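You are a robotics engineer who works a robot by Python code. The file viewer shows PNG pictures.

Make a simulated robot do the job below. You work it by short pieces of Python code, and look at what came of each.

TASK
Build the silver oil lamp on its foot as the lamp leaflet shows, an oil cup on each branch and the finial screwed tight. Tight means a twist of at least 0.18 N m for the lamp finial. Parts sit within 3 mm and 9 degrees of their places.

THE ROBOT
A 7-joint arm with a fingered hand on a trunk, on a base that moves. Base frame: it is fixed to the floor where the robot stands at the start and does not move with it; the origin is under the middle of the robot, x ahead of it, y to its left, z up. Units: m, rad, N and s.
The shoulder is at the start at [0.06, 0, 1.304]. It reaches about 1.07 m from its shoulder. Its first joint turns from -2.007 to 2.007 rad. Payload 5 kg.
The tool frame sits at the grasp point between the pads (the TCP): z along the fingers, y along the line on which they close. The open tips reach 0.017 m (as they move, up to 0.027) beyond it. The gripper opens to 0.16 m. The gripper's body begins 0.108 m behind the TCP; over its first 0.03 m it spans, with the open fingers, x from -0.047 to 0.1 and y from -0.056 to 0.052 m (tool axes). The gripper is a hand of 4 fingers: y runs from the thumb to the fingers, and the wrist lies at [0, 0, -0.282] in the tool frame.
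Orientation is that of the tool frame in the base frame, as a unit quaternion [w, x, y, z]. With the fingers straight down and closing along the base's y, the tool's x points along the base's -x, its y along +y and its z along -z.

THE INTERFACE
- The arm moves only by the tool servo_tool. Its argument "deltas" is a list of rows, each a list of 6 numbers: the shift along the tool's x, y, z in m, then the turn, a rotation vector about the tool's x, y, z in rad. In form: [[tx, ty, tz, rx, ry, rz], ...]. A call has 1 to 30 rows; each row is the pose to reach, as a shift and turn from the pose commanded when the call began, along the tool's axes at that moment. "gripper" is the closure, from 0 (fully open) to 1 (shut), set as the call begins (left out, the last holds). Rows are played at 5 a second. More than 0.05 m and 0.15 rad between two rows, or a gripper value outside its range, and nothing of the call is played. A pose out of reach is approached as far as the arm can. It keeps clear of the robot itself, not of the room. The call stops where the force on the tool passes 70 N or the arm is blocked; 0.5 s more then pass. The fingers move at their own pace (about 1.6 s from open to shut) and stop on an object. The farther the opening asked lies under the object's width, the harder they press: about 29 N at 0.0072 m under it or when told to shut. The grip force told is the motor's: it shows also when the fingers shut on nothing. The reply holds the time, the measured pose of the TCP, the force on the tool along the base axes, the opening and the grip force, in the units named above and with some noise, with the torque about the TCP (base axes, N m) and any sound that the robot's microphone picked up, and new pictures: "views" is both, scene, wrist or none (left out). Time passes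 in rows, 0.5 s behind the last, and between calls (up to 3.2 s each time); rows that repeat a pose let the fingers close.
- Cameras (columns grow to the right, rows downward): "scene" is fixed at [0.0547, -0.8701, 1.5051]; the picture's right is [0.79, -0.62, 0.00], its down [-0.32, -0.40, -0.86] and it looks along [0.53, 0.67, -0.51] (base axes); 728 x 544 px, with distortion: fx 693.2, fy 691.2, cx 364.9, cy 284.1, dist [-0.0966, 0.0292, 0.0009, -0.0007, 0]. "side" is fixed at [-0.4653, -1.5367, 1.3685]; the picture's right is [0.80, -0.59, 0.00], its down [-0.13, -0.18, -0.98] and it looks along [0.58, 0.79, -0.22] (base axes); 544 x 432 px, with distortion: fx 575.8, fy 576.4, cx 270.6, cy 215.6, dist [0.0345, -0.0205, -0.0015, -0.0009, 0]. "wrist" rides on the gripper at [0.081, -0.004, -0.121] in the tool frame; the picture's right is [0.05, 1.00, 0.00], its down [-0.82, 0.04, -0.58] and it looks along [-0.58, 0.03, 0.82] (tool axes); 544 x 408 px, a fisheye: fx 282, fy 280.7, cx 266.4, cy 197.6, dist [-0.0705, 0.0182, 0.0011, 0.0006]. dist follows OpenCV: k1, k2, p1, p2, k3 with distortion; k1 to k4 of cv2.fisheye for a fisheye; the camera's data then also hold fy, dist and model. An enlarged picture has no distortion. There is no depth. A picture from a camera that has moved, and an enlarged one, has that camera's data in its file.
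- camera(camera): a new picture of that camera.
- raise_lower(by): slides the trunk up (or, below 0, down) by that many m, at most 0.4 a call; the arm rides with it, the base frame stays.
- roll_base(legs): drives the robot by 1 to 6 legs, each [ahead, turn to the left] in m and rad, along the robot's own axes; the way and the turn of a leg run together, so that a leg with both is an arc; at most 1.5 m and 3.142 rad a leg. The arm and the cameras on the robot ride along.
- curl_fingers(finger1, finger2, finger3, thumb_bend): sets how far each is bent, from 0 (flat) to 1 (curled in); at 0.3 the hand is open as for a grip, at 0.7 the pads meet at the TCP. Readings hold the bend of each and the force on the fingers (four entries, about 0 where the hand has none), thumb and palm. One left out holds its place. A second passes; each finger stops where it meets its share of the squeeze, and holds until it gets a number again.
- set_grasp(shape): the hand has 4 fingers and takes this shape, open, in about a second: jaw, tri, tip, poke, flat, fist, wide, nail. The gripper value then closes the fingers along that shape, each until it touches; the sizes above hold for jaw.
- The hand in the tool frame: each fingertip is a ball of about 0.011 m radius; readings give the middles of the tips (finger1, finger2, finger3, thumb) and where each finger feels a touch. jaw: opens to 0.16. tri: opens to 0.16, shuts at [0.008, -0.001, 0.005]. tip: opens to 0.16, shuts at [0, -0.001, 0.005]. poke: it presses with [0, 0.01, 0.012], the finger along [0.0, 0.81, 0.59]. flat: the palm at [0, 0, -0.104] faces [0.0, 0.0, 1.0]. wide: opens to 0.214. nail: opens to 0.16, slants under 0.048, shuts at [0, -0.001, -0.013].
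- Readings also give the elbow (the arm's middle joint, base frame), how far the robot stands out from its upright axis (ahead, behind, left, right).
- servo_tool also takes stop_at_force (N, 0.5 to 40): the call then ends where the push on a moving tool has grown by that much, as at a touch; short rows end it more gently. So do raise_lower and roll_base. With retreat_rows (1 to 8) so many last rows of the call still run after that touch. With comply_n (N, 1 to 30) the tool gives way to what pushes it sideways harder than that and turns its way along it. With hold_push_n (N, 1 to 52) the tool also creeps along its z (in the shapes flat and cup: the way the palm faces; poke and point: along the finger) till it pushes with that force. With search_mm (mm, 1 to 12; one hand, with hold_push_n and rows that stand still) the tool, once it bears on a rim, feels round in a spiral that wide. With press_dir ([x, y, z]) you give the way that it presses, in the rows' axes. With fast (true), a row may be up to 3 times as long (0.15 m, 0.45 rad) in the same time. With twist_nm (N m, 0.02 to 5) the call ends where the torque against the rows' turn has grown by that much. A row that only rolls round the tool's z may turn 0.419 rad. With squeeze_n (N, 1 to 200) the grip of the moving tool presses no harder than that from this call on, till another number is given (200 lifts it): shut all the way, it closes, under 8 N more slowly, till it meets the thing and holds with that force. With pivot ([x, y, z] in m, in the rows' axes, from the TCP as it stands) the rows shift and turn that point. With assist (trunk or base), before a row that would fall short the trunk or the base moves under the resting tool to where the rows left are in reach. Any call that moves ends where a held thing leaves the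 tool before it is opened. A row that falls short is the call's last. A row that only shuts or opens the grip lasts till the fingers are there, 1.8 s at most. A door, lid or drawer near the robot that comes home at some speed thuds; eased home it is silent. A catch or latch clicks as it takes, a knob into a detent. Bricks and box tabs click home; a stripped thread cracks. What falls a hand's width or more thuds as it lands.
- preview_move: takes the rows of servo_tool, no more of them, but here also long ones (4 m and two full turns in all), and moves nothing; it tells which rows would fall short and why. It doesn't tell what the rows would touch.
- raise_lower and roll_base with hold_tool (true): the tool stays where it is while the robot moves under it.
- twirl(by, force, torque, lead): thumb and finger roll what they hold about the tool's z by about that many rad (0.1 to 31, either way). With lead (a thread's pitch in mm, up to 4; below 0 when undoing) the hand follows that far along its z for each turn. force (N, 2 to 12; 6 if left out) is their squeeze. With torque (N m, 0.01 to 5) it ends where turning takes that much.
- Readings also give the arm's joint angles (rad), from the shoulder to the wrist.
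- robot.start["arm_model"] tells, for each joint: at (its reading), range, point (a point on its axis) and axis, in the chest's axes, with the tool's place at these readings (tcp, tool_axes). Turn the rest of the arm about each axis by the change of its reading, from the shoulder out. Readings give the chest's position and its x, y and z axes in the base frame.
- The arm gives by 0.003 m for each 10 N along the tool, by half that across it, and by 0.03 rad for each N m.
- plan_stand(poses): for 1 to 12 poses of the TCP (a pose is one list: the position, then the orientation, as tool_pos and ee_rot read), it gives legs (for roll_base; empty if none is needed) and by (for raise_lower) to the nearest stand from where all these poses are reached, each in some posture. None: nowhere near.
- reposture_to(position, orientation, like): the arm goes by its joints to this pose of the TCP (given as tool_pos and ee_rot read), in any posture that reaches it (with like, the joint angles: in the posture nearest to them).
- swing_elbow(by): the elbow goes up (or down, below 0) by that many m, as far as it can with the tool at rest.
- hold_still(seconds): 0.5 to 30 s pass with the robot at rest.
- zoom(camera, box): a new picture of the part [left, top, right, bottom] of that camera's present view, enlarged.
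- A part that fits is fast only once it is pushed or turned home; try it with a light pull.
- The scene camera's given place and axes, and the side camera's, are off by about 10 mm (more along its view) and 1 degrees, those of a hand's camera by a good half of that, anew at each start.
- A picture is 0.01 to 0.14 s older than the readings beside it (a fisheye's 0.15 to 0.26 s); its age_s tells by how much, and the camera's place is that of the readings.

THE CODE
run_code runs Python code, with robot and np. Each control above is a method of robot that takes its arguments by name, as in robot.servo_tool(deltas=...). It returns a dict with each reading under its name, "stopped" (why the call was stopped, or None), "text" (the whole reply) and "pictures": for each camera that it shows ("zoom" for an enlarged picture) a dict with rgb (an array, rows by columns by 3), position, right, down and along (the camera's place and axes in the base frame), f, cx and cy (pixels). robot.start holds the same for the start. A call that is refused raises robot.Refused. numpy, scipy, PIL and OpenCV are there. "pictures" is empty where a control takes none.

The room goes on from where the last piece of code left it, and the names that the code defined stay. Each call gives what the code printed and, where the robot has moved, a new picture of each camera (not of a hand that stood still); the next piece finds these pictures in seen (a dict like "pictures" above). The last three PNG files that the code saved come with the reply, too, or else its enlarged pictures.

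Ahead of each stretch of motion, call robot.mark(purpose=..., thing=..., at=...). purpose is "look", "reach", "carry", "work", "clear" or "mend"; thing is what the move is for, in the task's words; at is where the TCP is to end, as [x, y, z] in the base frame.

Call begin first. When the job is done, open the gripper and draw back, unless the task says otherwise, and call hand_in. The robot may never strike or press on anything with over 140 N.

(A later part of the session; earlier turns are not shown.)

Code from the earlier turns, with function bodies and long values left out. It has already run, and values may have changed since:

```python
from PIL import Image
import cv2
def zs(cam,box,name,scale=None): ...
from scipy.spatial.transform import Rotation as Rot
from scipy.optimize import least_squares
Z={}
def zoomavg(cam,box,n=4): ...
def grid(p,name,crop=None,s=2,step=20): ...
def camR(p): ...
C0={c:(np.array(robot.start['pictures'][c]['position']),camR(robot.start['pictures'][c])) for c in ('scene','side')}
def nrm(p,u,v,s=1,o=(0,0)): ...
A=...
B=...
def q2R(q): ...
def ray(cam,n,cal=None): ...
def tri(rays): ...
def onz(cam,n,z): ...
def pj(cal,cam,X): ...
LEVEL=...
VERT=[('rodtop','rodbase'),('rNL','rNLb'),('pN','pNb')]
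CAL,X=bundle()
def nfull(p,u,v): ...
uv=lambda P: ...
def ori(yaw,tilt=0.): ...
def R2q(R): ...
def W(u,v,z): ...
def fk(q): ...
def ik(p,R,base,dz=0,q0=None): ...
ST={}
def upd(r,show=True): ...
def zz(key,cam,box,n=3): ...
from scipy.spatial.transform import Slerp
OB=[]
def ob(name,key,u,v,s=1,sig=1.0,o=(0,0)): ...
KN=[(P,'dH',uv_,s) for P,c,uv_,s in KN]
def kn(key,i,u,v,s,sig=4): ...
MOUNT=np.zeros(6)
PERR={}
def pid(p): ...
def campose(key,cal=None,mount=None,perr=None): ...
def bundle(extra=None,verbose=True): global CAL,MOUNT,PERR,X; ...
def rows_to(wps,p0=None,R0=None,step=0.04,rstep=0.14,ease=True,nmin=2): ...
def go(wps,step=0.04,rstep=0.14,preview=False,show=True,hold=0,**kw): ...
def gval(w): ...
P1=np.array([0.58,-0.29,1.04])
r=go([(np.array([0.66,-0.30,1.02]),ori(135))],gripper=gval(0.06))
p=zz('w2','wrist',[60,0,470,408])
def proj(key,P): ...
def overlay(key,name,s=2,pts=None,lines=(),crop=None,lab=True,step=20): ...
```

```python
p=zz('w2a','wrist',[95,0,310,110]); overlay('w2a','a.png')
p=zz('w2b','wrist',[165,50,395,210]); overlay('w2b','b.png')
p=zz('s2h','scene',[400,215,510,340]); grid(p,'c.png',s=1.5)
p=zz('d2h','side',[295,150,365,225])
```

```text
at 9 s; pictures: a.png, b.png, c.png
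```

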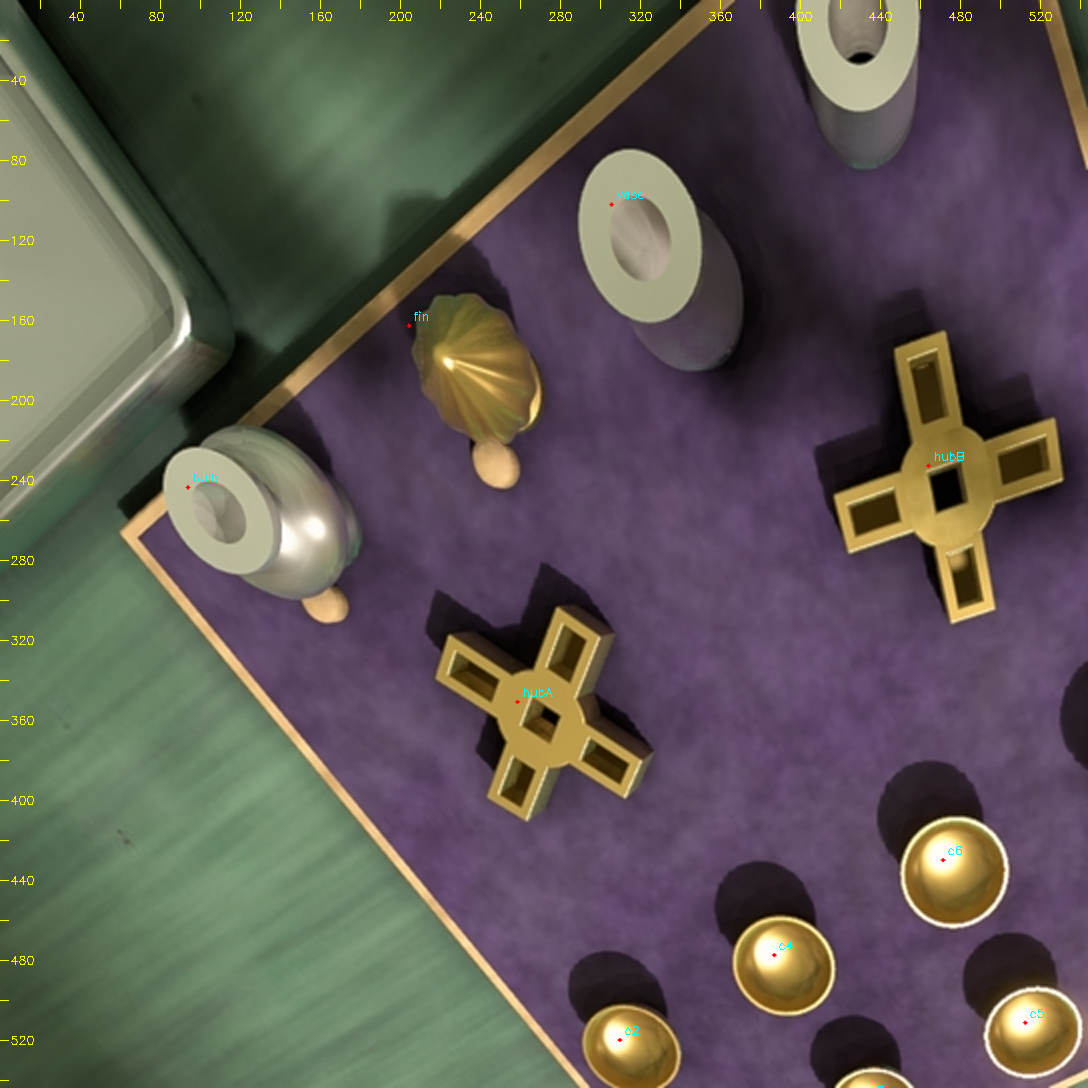

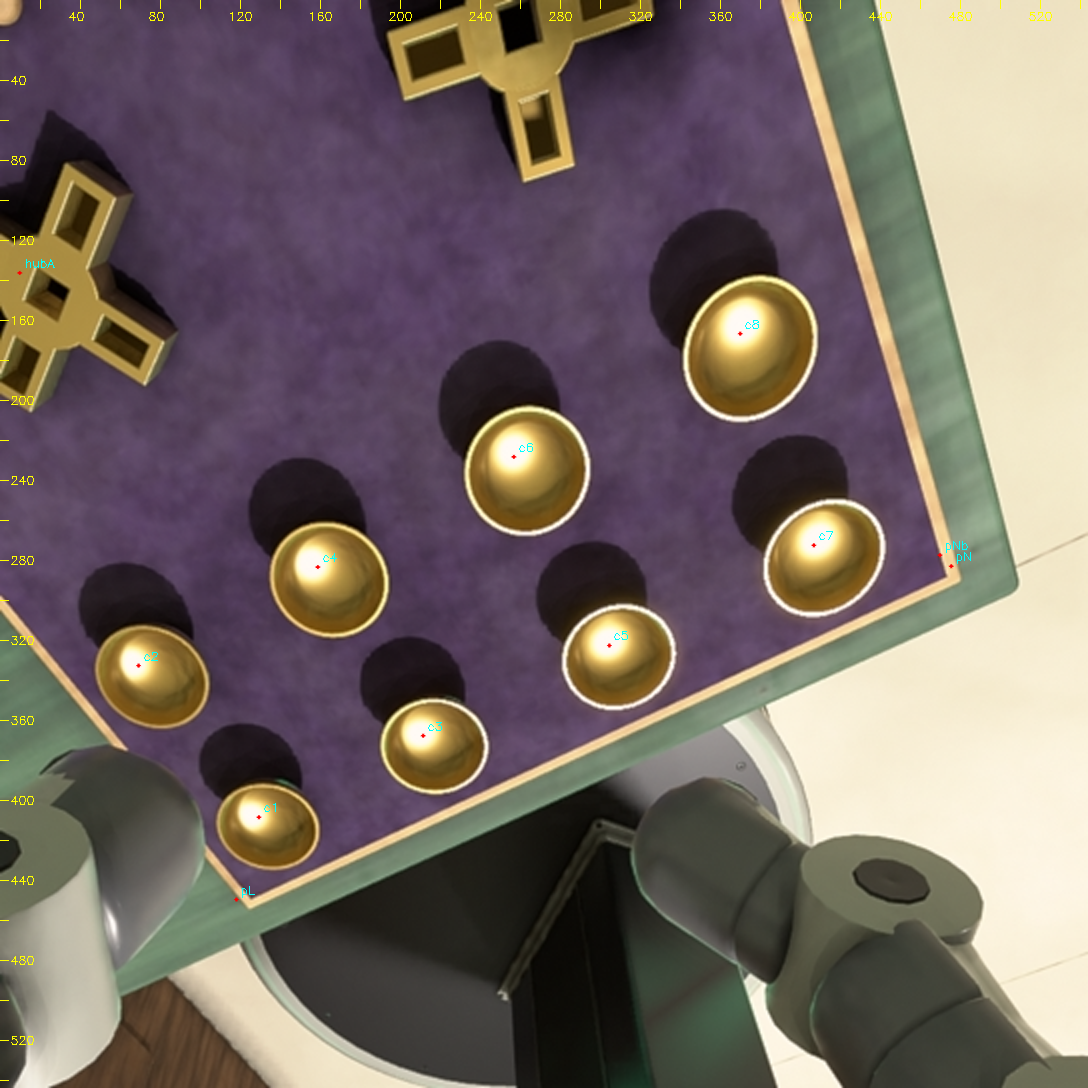

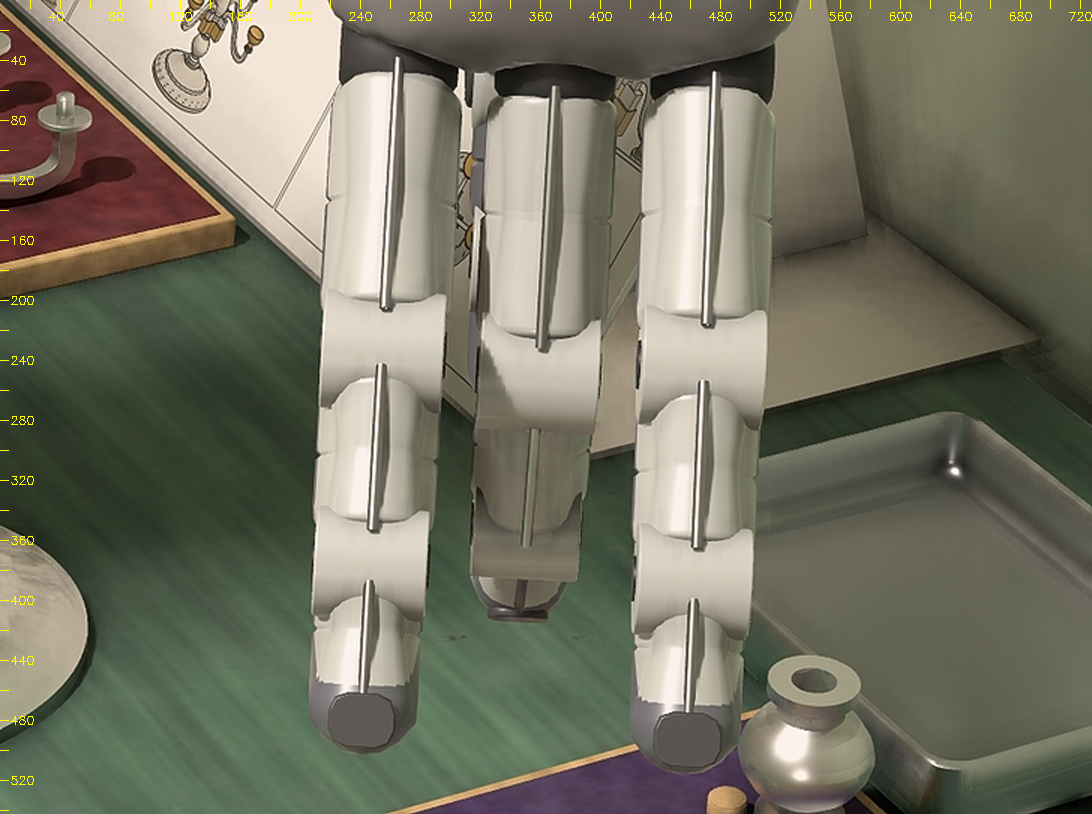

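```python
for k,a in dict(bulb=(220,512),vase=(640,238),fin=(447,363),hubA=(541,718),hubB=(947,488),pF=(120,533)).items(): ob(k,'w2a',*a,2,0.8)
for k,a in dict(c8=(750,350),c6=(527,472),c4=(329,580),c2=(152,677),c7=(824,558),c5=(619,657),c3=(434,746),c1=(268,826),pN=(961,579),pL=(248,908)).items(): ob(k,'w2b',*a,2,0.6)
ob('pF','w1a',590,856,2,1); LEVEL[2].append('pF')
kn('s2h',2,363,700,1.5,3);kn('s2h',0,686,719,1.5,3)
bundle()
for k in ('rodtop','rodbase','bulb','fin','vase','rib','hubA','hubB','c1','c7','pN','pNb','s1','l1'): print(k,X[k])
r=go([(np.array([0.765,-0.245,0.985]),ori(235))])
print(r['fingertips'])
p=zz('w3a','wrist',[150,0,400,190]); print('cam in tool',ST['R'].T@(p['position']-ST['p']))
overlay('w3a','a.png')
```

```text
cost 17.1 278 scene [ 0.0055 -0.0013 -0.0099  0.003  -0.0033  0.0061] side [-0.0013  0.001   0.0065 -0.0013  0.0022 -0.0055]
mount [ 0.0059 -0.0004 -0.0012 -0.0009  0.0023  0.0026] sd [0.0011 0.0009 0.0013 0.002  0.0027 0.0027]
sd rod [0.002  0.0024 0.0013]
  res fin sB 1.5
  res fin dB 1.5
  res pNb sB 1.0
  res hubA w2a 1.0
  res rNR dA 1.0
  perr [ 0.368 -0.401  1.158] [-0.0001  0.0001  0.0001 -0.0002  0.      0.0006]
  perr [ 0.72  -0.355  1.141] [ 0.0001  0.     -0.0001  0.0002  0.     -0.0005]
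rodtop [0.6997 0.0008 1.0274]
rodbase [0.6996 0.0008 0.8364]
bulb [ 0.8327 -0.2459  0.8603]
fin [ 0.8115 -0.3097  0.8593]
vase [ 0.7901 -0.3574  0.8763]
rib [ 0.7875 -0.4133  0.8503]
hubA [ 0.7591 -0.2565  0.8324]
hubB [ 0.7196 -0.3802  0.8323]
c1 [ 0.6147 -0.1803  0.8362]
c7 [ 0.569  -0.3668  0.8363]
pN [ 0.5233 -0.3957  0.8133]
pNb [ 0.5233 -0.3958  0.8035]
s1 [0.75   0.2003 0.8524]
l1 [0.9122 0.1606 0.8515]
t 12.4 p [0.7643, -0.2451, 0.9858] F [0.3, -0.5, 0.3] M [0.0, -0.01, 0.0] w 0.0591 gf 0.0 stop None 
   err [-0.7 -0.1  0.8] rot [ 0.0028 -0.0053 -0.0013] q [1.351, 0.908, 0.518, 1.581, -0.813, 0.935, 0.208]
[[0.0304, 0.1238, -0.015], [0.0008, 0.0407, 0.0056], [-0.03, 0.1239, -0.0148], [-0.0004, -0.0416, 0.0042]]
cam in tool [ 0.0805 -0.0041 -0.1207]
at 12 s; pictures: scene, wrist, side, a.png
```

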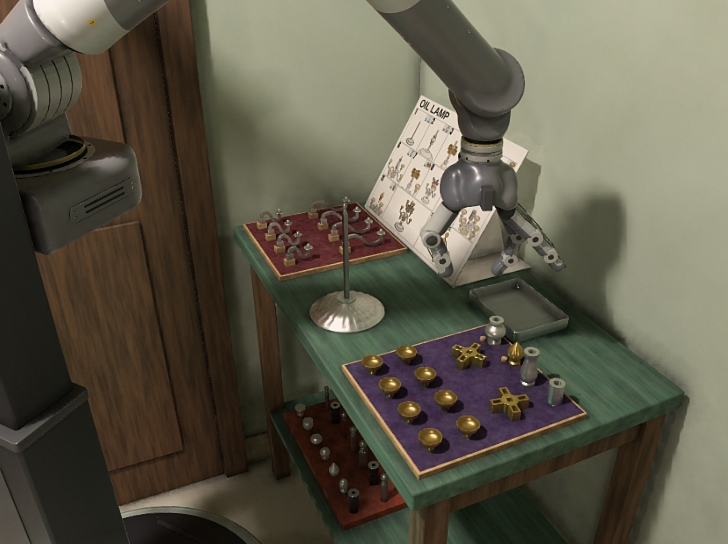

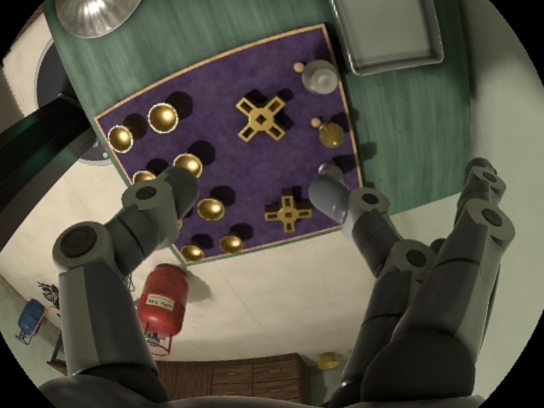

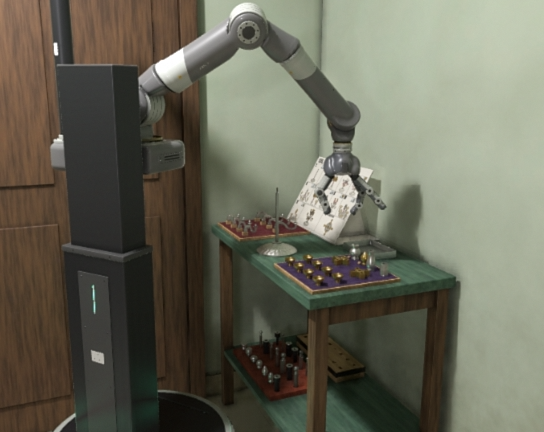

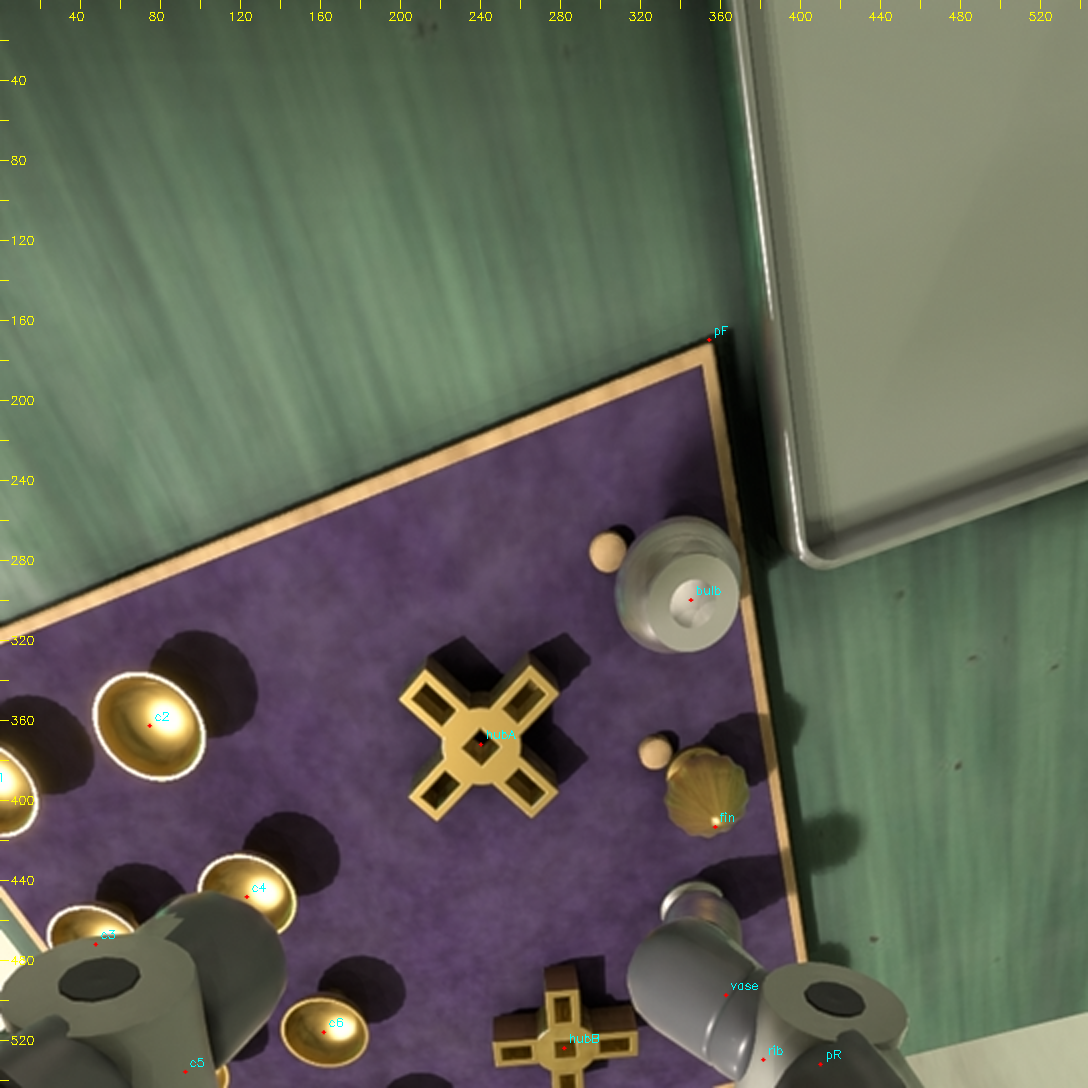

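```python
OB[:]=[o for o in OB if not(o[0]=='fin' and o[1]=='w2a')]
p=zz('w3b','wrist',[228,45,350,160]); overlay('w3b','a.png',pts={})
p=zz('w3c','wrist',[85,85,335,275]); overlay('w3c','b.png',pts={})
p=zz('w3d','wrist',[250,175,330,250]); overlay('w3d','c.png',pts={})
```

```text
at 12 s; pictures: a.png, b.png, c.png
```

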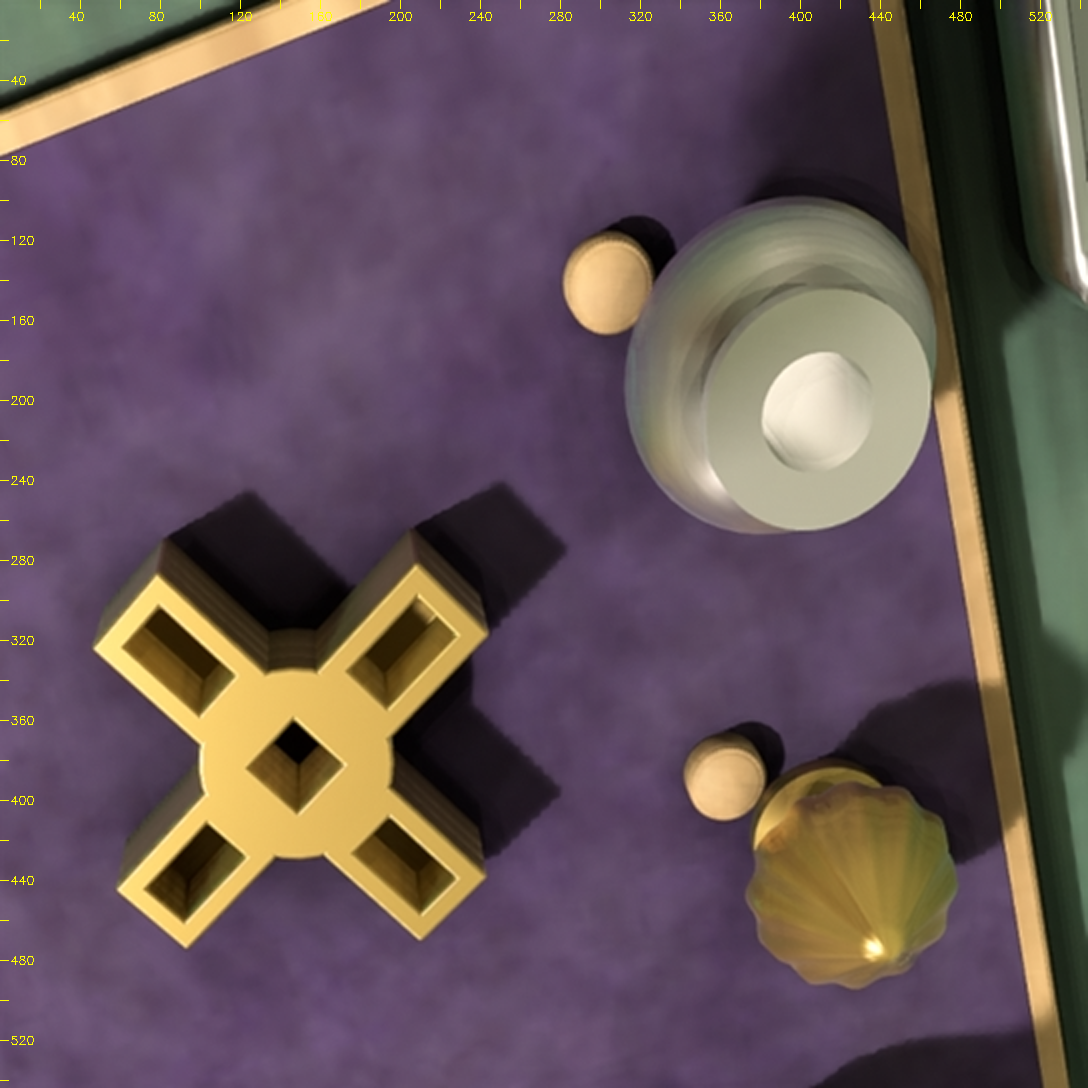

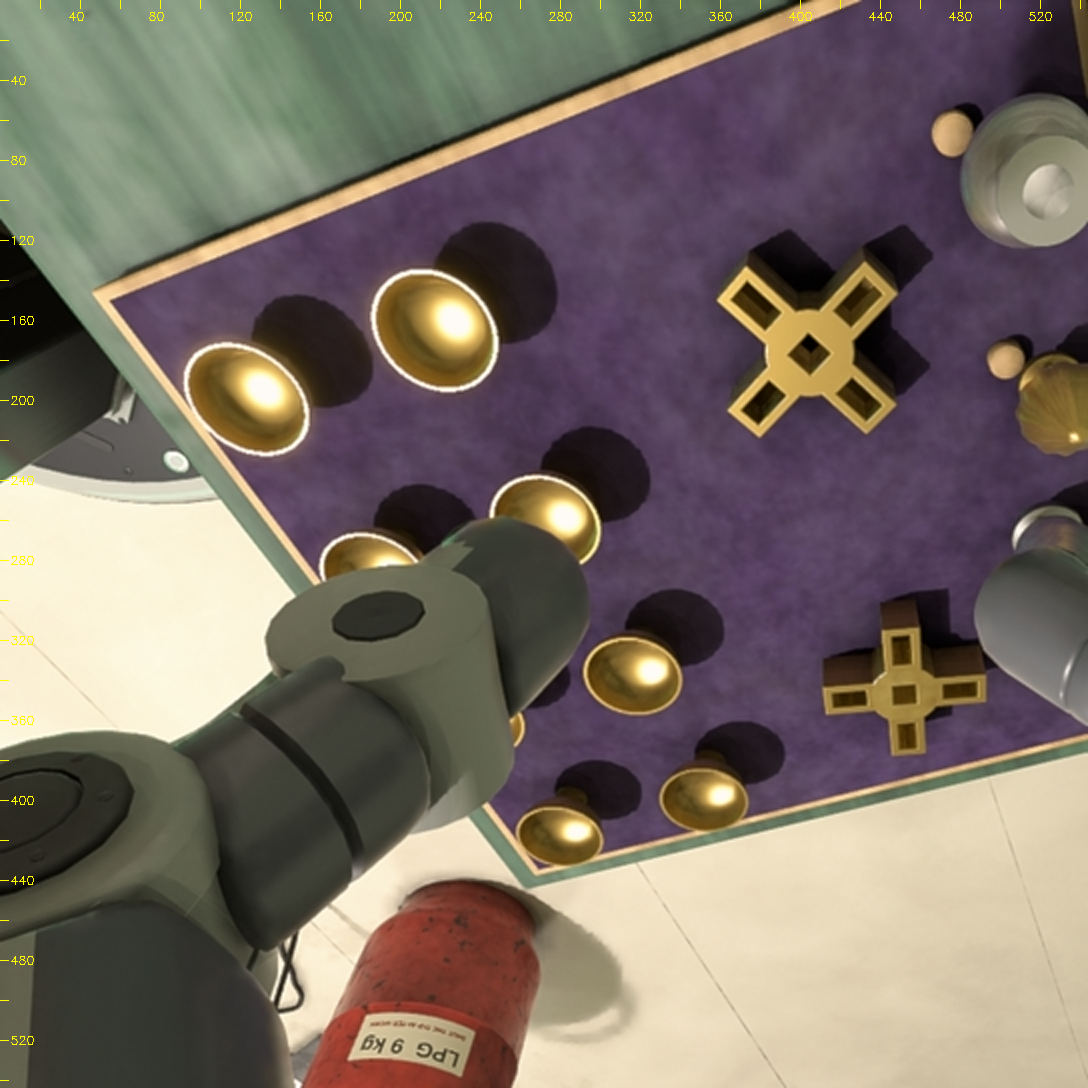

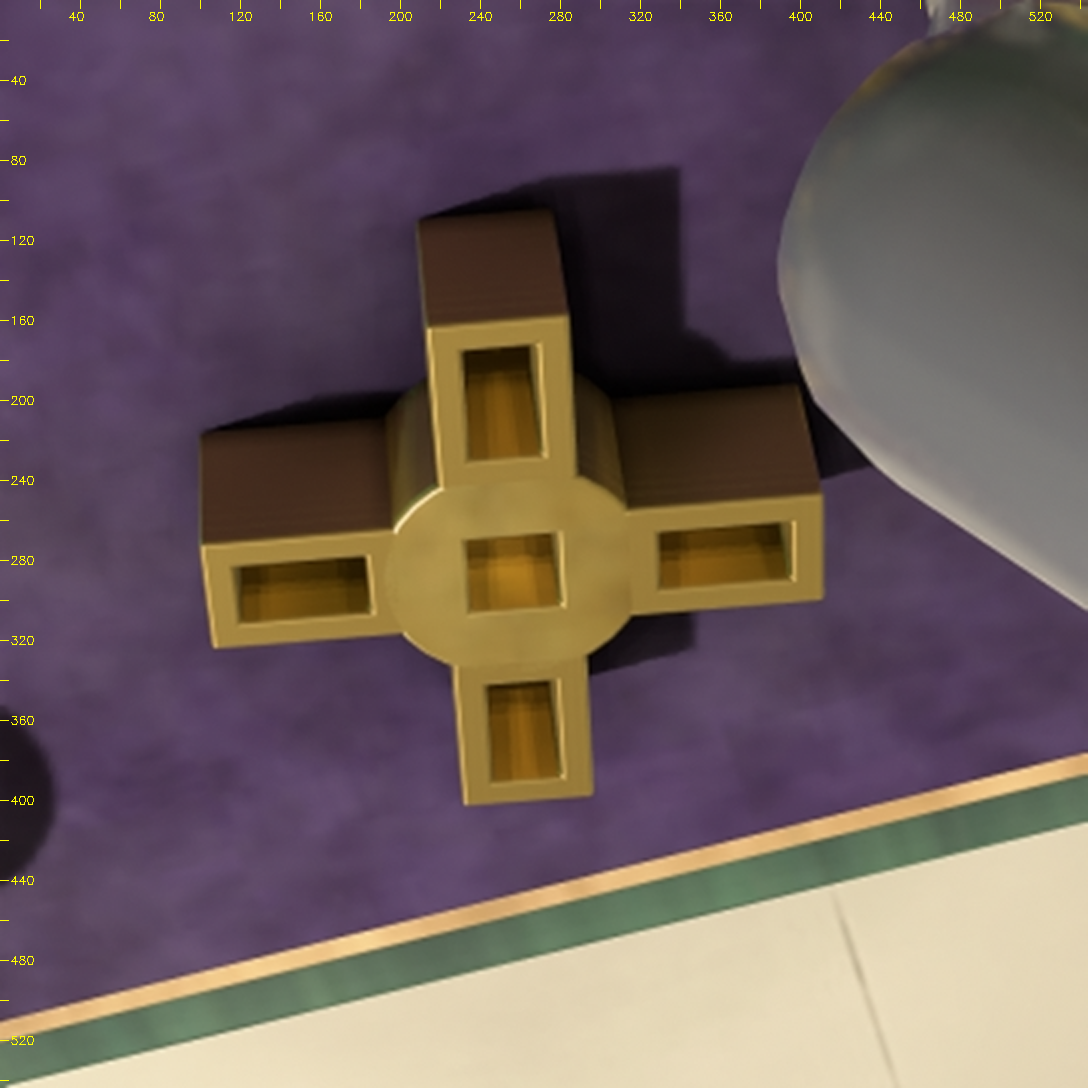

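```python
for k,a in dict(bulb=(817,412),hubA=(296,766)).items(): ob(k,'w3b',*a,2,1)
ob('fin','w3b',875,955,2,3)
for k,a in dict(c1=(246,399),c2=(434,331),c6=(632,675),c8=(704,799),c7=(560,835),pL=(92,290),pN=(536,876)).items(): ob(k,'w3c',*a,2,0.6)
ob('hubB','w3d',516,572,2,1.5); ob('pF','w3a',712,341,2,0.8)
bundle()
def bp(key,u,v,z,s=2,o=(0,0)):
    C,R=campose(key); d=R@np.r_[nrm(Z[key],u,v,s,o),1]; return C+d*(z-C[2])/d[2]
for k in ('rodtop','rodbase','bulb','fin','vase','rib','hubA','hubB','c1','c7','pN','pNb','s1','l1'): print(k,X[k])
def quad(key,pts,z,s=2):
    P=np.array([bp(key,*a,z,s) for a in pts]); e=np.roll(P,-1,0)-P
    print(' centre',P.mean(0),'sides',np.linalg.norm(e,axis=1)*1000,'ang',np.degrees(np.arctan2(e[:,1],e[:,0]))%90); return P
z=X['hubA'][2]
print('hubA'); quad('w3b',[(296,717),(346,764),(297,813),(246,768)],z)
quad('w3b',[(156,576),(486,876),(420,939),(94,648)],z); quad('w3b',[(418,563),(488,634),(186,947),(117,888)],z)
print('slot',(quad('w3b',[(161,606),(235,676),(198,718),(121,647)],z).mean(0)-X['hubA']));print(quad('w3b',[(390,815),(459,877),(421,915),(351,853)],z).mean(0)-X['hubA'])
print('hubB'); quad('w3d',[(466,539),(563,532),(566,607),(468,612)],z)
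quad('w3d',[(427,327),(569,316),(593,795),(466,805)],z); quad('w3d',[(203,546),(822,493),(822,600),(215,648)],z)
print('slot',quad('w3d',[(462,349),(542,343),(547,459),(466,463)],z).mean(0)-X['hubB'])
print('bulb bore',[np.linalg.norm(bp('w3b',*a,X['bulb'][2])-X['bulb'])*2000 for a in [(762,420),(872,403),(824,352),(808,471),(704,425),(931,395)]])
Z['sr']=zoomavg('scene',[322,192,370,310],6); grid(Z['sr'],'a.png',s=2,crop=[264,0,464,543])
Z['dr']=zoomavg('side',[255,183,300,255],6); grid(Z['dr'],'b.png',s=2)
```

```text
cost 23.4 306 scene [ 0.0053 -0.0017 -0.0104  0.0026 -0.0031  0.0054] side [-0.0012  0.0009  0.0055 -0.0014  0.0021 -0.006 ]
mount [ 0.0058 -0.0018 -0.0008 -0.004   0.0018  0.0023] sd [0.0008 0.0008 0.0011 0.0015 0.002  0.0022]
sd rod [0.0019 0.0023 0.0013]
  res fin w3b 1.6
  res hubA w1a 1.5
  res c7 w3c 1.3
  res c1 w3c 1.3
  res hubB w3d 1.2
  perr [ 0.368 -0.401  1.158] [ 0.      0.0002  0.0001  0.0001 -0.      0.0005]
  perr [ 0.72  -0.355  1.141] [ 0.0001 -0.0001  0.0002  0.0002  0.0002 -0.0006]
  perr [ 0.806 -0.177  1.107] [-0.0001  0.0001 -0.0003 -0.0004 -0.0002  0.0002]
rodtop [0.6995 0.0006 1.0274]
rodbase [0.6995 0.0006 0.8364]
bulb [ 0.8323 -0.2465  0.8609]
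fin [ 0.8129 -0.3095  0.8587]
vase [ 0.79   -0.3575  0.8766]
rib [ 0.7878 -0.4134  0.8503]
hubA [ 0.7588 -0.2571  0.8327]
hubB [ 0.7198 -0.3803  0.8326]
c1 [ 0.6147 -0.1801  0.836 ]
c7 [ 0.5693 -0.3668  0.836 ]
pN [ 0.5235 -0.3958  0.8133]
pNb [ 0.5236 -0.3958  0.8033]
s1 [0.7497 0.1999 0.8524]
l1 [0.9119 0.1602 0.8516]
hubA
 centre [ 0.7588 -0.2572  0.8327] sides [8.957  9.2452 8.9919 9.4119] ang [14.0349 13.2346 15.0937 13.046 ]
 centre [ 0.7587 -0.2572  0.8327] sides [57.9633 12.5732 57.8269 12.0881] ang [15.1067 13.8902 14.6282 14.4976]
 centre [ 0.7588 -0.2571  0.8327] sides [12.5211 58.0882 12.4278 58.1122] ang [13.9651 14.3989 14.0722 14.4907]
 centre [ 0.7535 -0.2379  0.8327] sides [12.562   7.2904 13.0603  7.3251] ang [13.72   15.2479 13.8557 11.3419]
slot [-0.0053  0.0192  0.    ]
 centre [ 0.7638 -0.2765  0.8327] sides [12.8209  7.3906 13.0558  7.3544] ang [15.2263 15.0637 15.048  13.2328]
[ 0.005  -0.0194  0.    ]
hubB
 centre [ 0.72   -0.3805  0.8327] sides [9.0872 9.0871 9.3099 8.8469] ang [62.7059 62.5789 61.2078 61.1535]
 centre [ 0.7199 -0.3804  0.8327] sides [12.7682 57.9017 12.5582 58.0264] ang [62.8948 63.1794 63.4572 63.3868]
 centre [ 0.7199 -0.3804  0.8327] sides [57.858  12.865  57.9017 12.4911] ang [63.6681 63.0748 63.2975 62.862 ]
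 centre [ 0.7289 -0.3628  0.8327] sides [ 7.2257 13.16    7.4729 12.9361] ang [62.7437 62.6044 61.0043 61.5222]
slot [0.0091 0.0175 0.0001]
bulb bore [np.float64(11.572997795952077), np.float64(11.825881206532932), np.float64(11.700557110380734), np.float64(11.940546024159726), np.float64(23.96505347451517), np.float64(24.30426007205483)]
at 12 s; pictures: a.png, b.png
```

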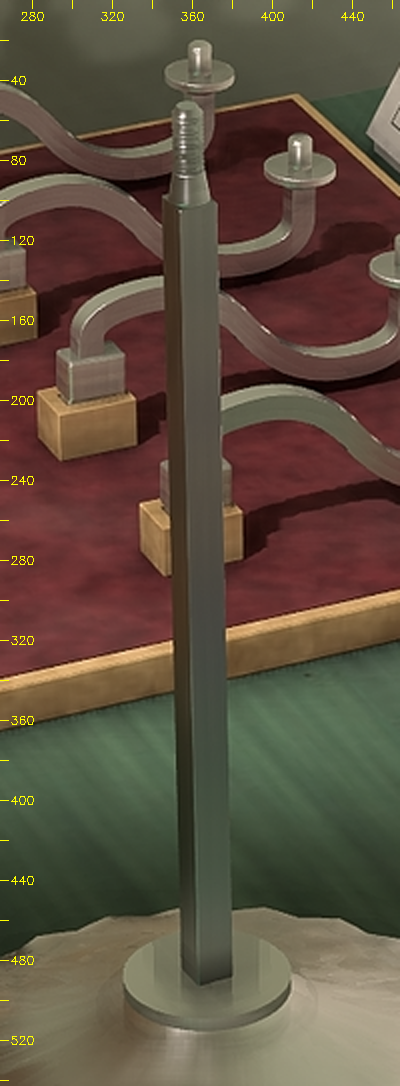

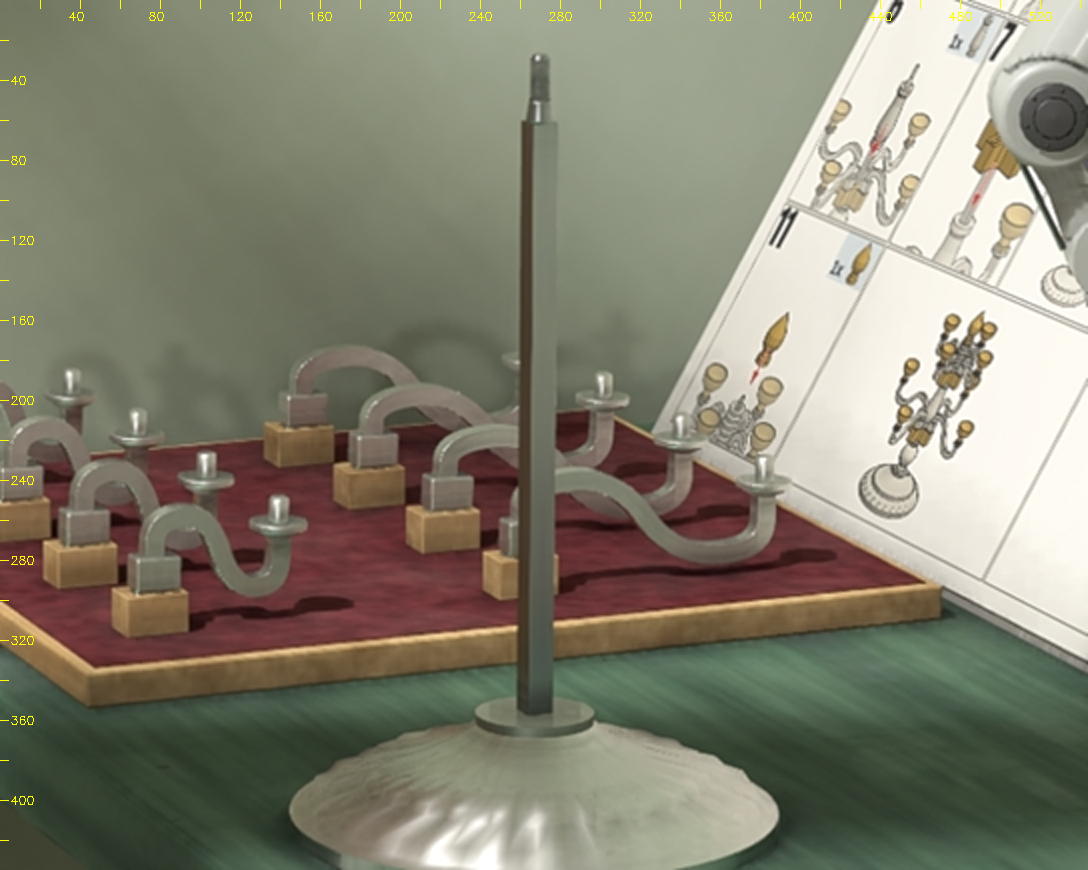

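```python
def circ(c,r,n=48,ax=None):
    a=np.linspace(0,2*np.pi,n+1); P=np.c_[r*np.cos(a),r*np.sin(a),0*a]
    return np.asarray(c)+(P if ax is None else P@ax.T)
def front(key,P,name,half=0.03,s=16,cz=None):
    """resample the picture on the upright plane through P facing the camera; mm grid"""
    p=Z[key]; C,R=campose(p); d=P-C; d[2]=0; d/=np.linalg.norm(d); e=np.cross(d,[0,0,1])
    n=int(half*2000*s); g=(np.arange(n)+0.5)/s/1000-half
    G=P+g[None,:,None]*e+(-g)[:,None,None]*np.array([0,0,1.])
    q,_=proj(p,G); im=cv2.remap(p['rgb'],q[...,0].astype(np.float32),q[...,1].astype(np.float32),cv2.INTER_CUBIC)
    for mm in range(-int(half*1000)//5*5,int(half*1000)+1,5):
        k=int((mm+half*1000)*s); cv2.line(im,(k,0),(k,10),(255,255,0),1); cv2.putText(im,str(mm),(k-8,22),0,0.4,(255,255,0),1); cv2.line(im,(k,n-10),(k,n),(255,255,0),1)
    z0=P[2]*1000
    for zz_ in range(int(z0-half*1000)//5*5,int(z0+half*1000)+1,5):
        k=int((z0+half*1000-zz_)*s); cv2.line(im,(0,k),(10,k),(255,255,0),1); cv2.putText(im,str(zz_),(12,k+4),0,0.4,(255,255,0),1); cv2.line(im,(n-10,k),(n,k),(255,255,0),1)
    if name: Image.fromarray(im).save(name)
    return im
Z['dP']=zoomavg('side',[335,235,400,290],8); Z['dC']=zoomavg('side',[280,245,350,305],8)
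ims=[front('dP',np.r_[X[k][:2],0.843],None,half=0.038,s=7) for k in ('bulb','fin','vase','rib')]
Image.fromarray(np.vstack([np.hstack(ims[:2]),np.hstack(ims[2:])])).save('a.png')
front('dC',np.r_[X['c7'][:2],0.826],'b.png',half=0.025,s=14)
front('dr',np.r_[X['rodtop'][:2],1.015],'c.png',half=0.02,s=16);
```

```text
at 12 s; pictures: a.png, b.png, c.png
```

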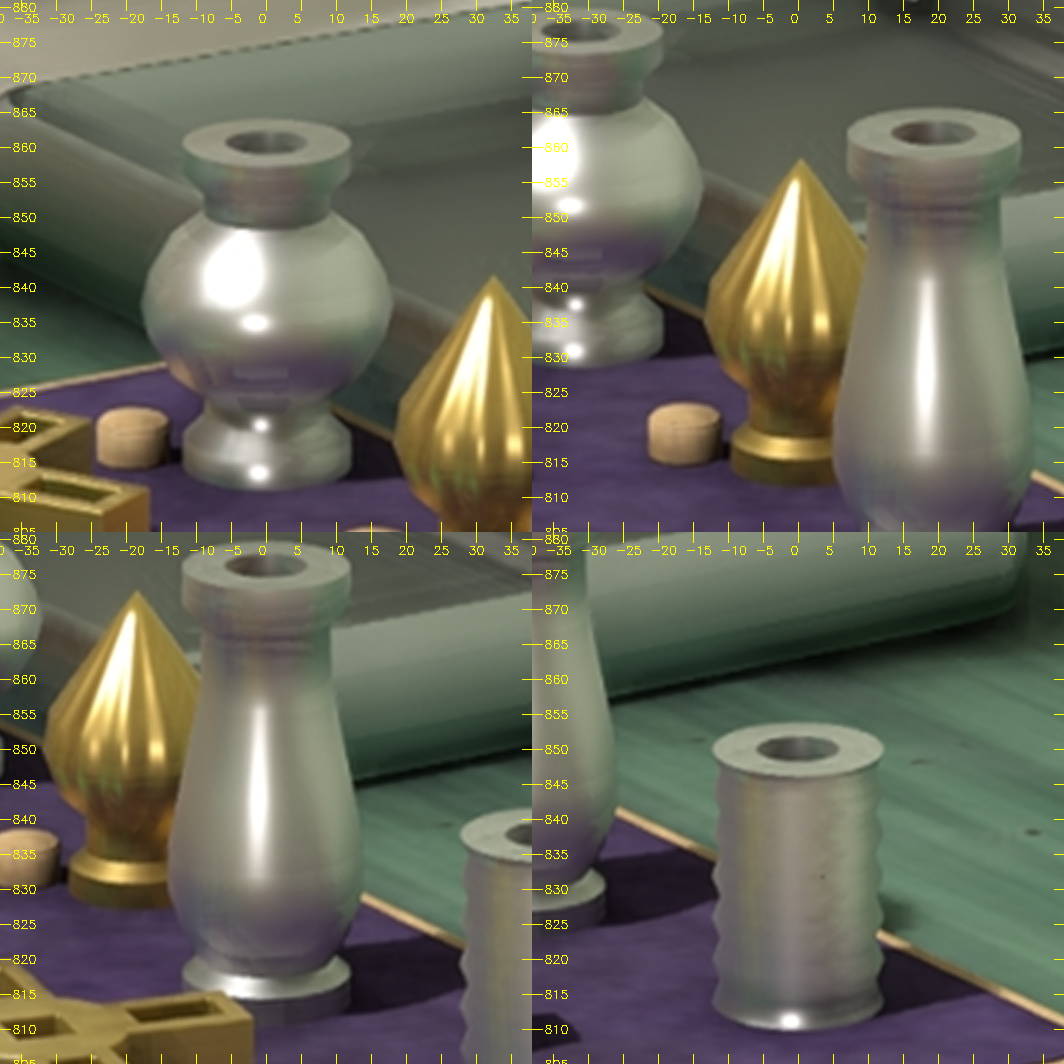

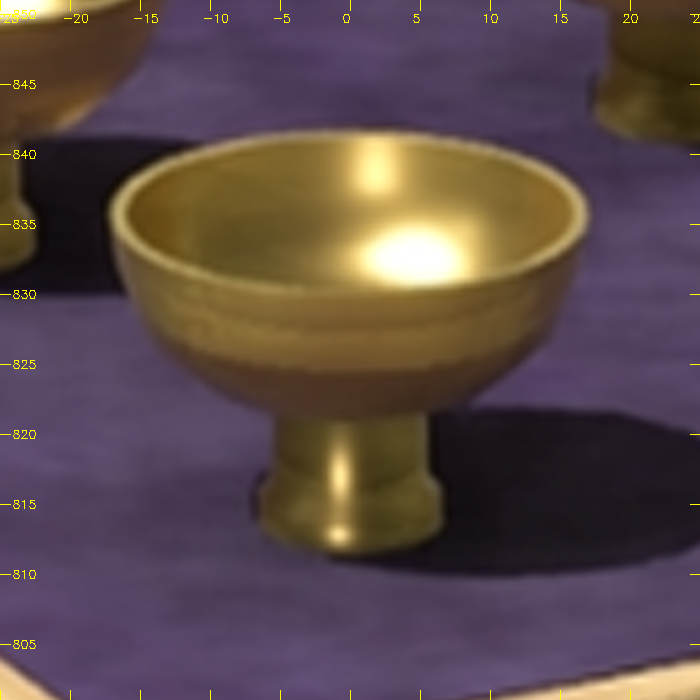

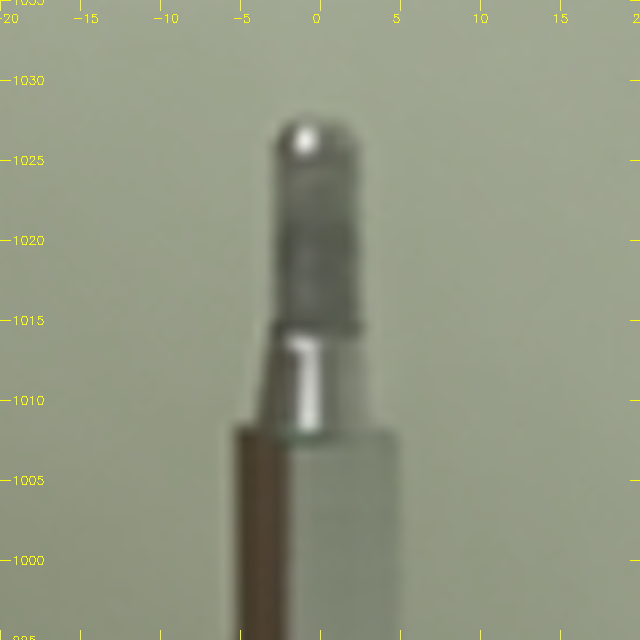

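```python
TIP=np.array([0,-0.0004,0.005])
Rb=ori(320,35); Gb=np.r_[X['bulb'][:2],0.855]-Rb@TIP
pre=Gb-0.04*Rb[:,2]
go([(pre,Rb)],preview=True)
r=go([(pre,Rb)],gripper=gval(0.05))
print(r['fingertips'])
p=zz('w4a','wrist',[150,90,400,300]); print('cam in tool',ST['R'].T@(p['position']-ST['p']))
overlay('w4a','a.png',lines=[circ(X['bulb'],0.012),circ(X['vase'],0.012)])
```

```text
14 every row is in reach
fingertips at the last pose, as now bent (base frame): [[0.867, -0.112, 0.885], [0.841, -0.2, 0.886], [0.905, -0.144, 0.92], [0.787, -0.262, 0.888]]
t 15.6 p [0.8138, -0.2287, 0.8915] F [0.3, -0.2, 0.3] M [0.0, -0.02, 0.01] w 0.0498 gf 0.0 stop None 
   err [ 1.0435  0.9254 -0.3618] rot [-0.0021  0.0065 -0.0009] q [1.03, 0.984, 0.206, 1.901, -2.587, 0.506, 0.89]
[[0.0304, 0.1253, -0.0152], [-0.0001, 0.0346, 0.0052], [-0.0302, 0.1253, -0.0148], [0.0001, -0.0378, 0.0048]]
cam in tool [ 0.0814 -0.005  -0.1205]
at 16 s; pictures: scene, wrist, side, a.png
```

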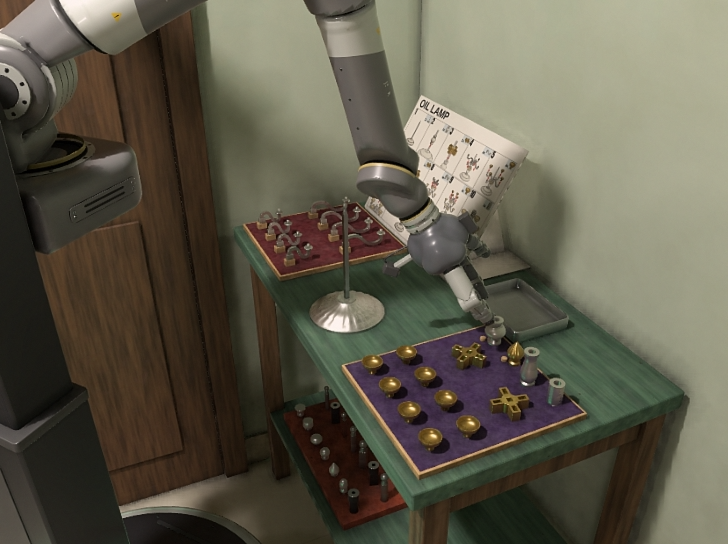

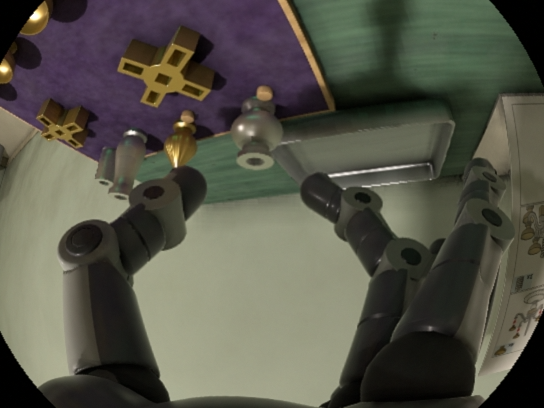

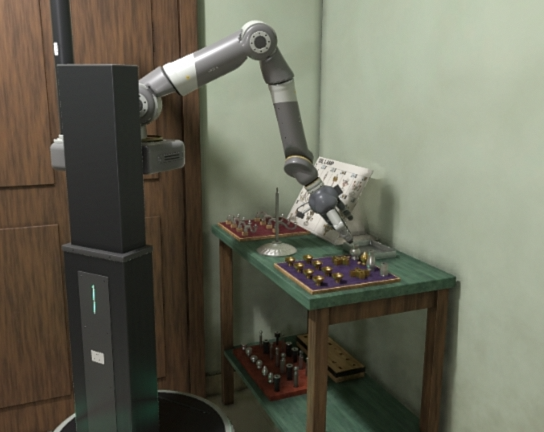

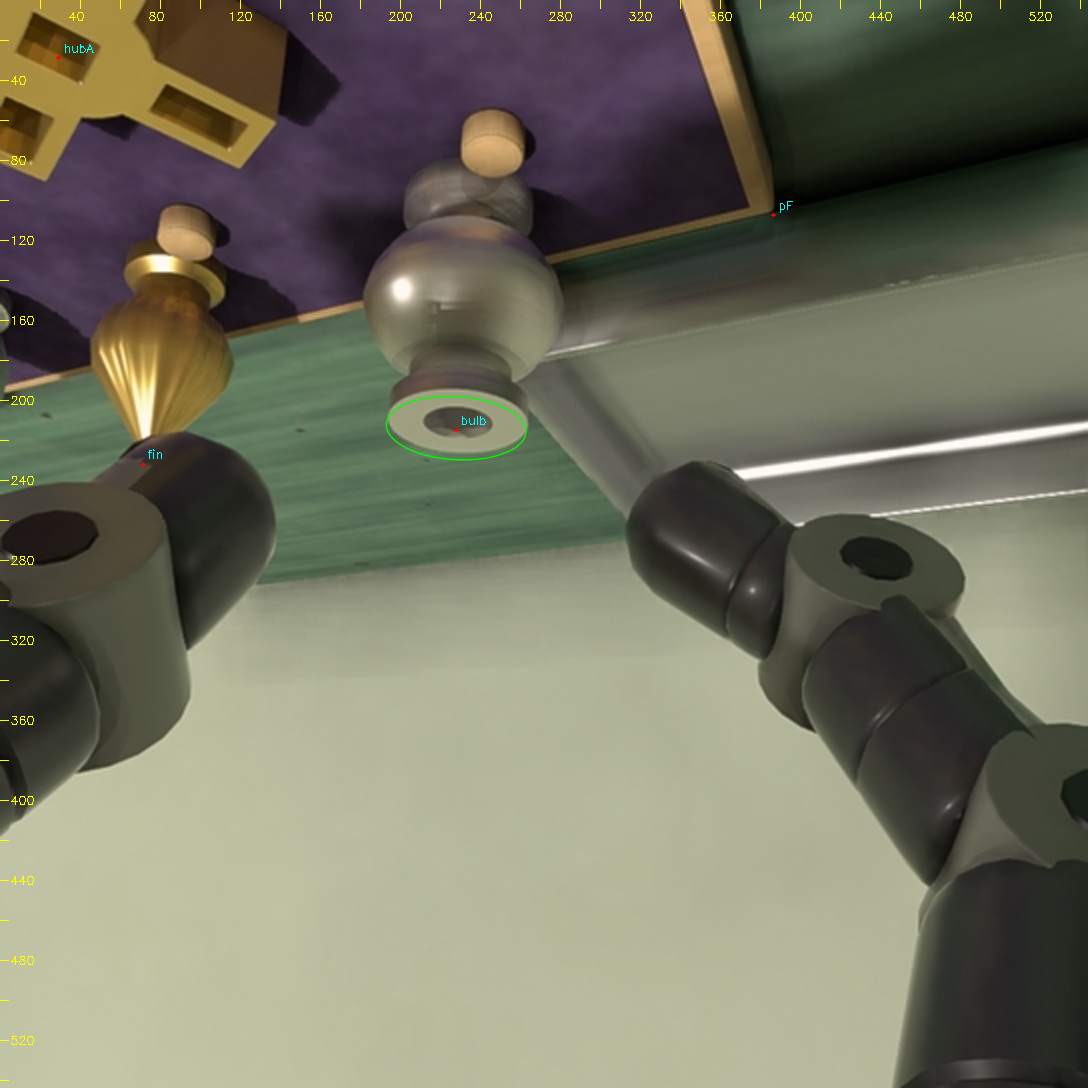

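```python
ob('bulb','w4a',458,422,2,0.6); ob('hubA','w4a',57,51,2,0.8); ob('pF','w4a',774,210,2,0.8)
p=zz('w4b','wrist',[30,20,230,215]); overlay('w4b','a.png')
bundle()
print(X['bulb'],X['rodtop'],X['pN'])
overlay('w4b','a.png')
```

```text
cost 25.1 318 scene [ 0.0056 -0.0025 -0.0102  0.0015 -0.0034  0.0058] side [-0.0009  0.0002  0.0055 -0.0021  0.0019 -0.0056]
mount [ 0.0057 -0.0019 -0.0004 -0.0039  0.002   0.0024] sd [0.0006 0.0008 0.0007 0.0014 0.0017 0.0018]
sd rod [0.0018 0.0023 0.0013]
  res hubA w1a 1.6
  res fin w3b 1.5
  res c7 w3c 1.3
  res c1 w3c 1.3
  res hubB w3d 1.2
  perr [ 0.368 -0.401  1.158] [-0.0001  0.0002  0.      0.0003  0.      0.0005]
  perr [ 0.707 -0.145  0.944] [ 0.0001 -0.0001  0.0003 -0.0003 -0.0001  0.0001]
  perr [ 0.72  -0.355  1.141] [ 0.0001 -0.0002  0.0001  0.0002  0.0002 -0.0006]
  perr [ 0.806 -0.177  1.107] [-0.0001  0.0002 -0.0003 -0.0004 -0.0002  0.    ]
[ 0.8323 -0.2464  0.86  ] [0.6993 0.0005 1.027 ] [ 0.5235 -0.3957  0.8129]
at 16 s; pictures: a.png
```

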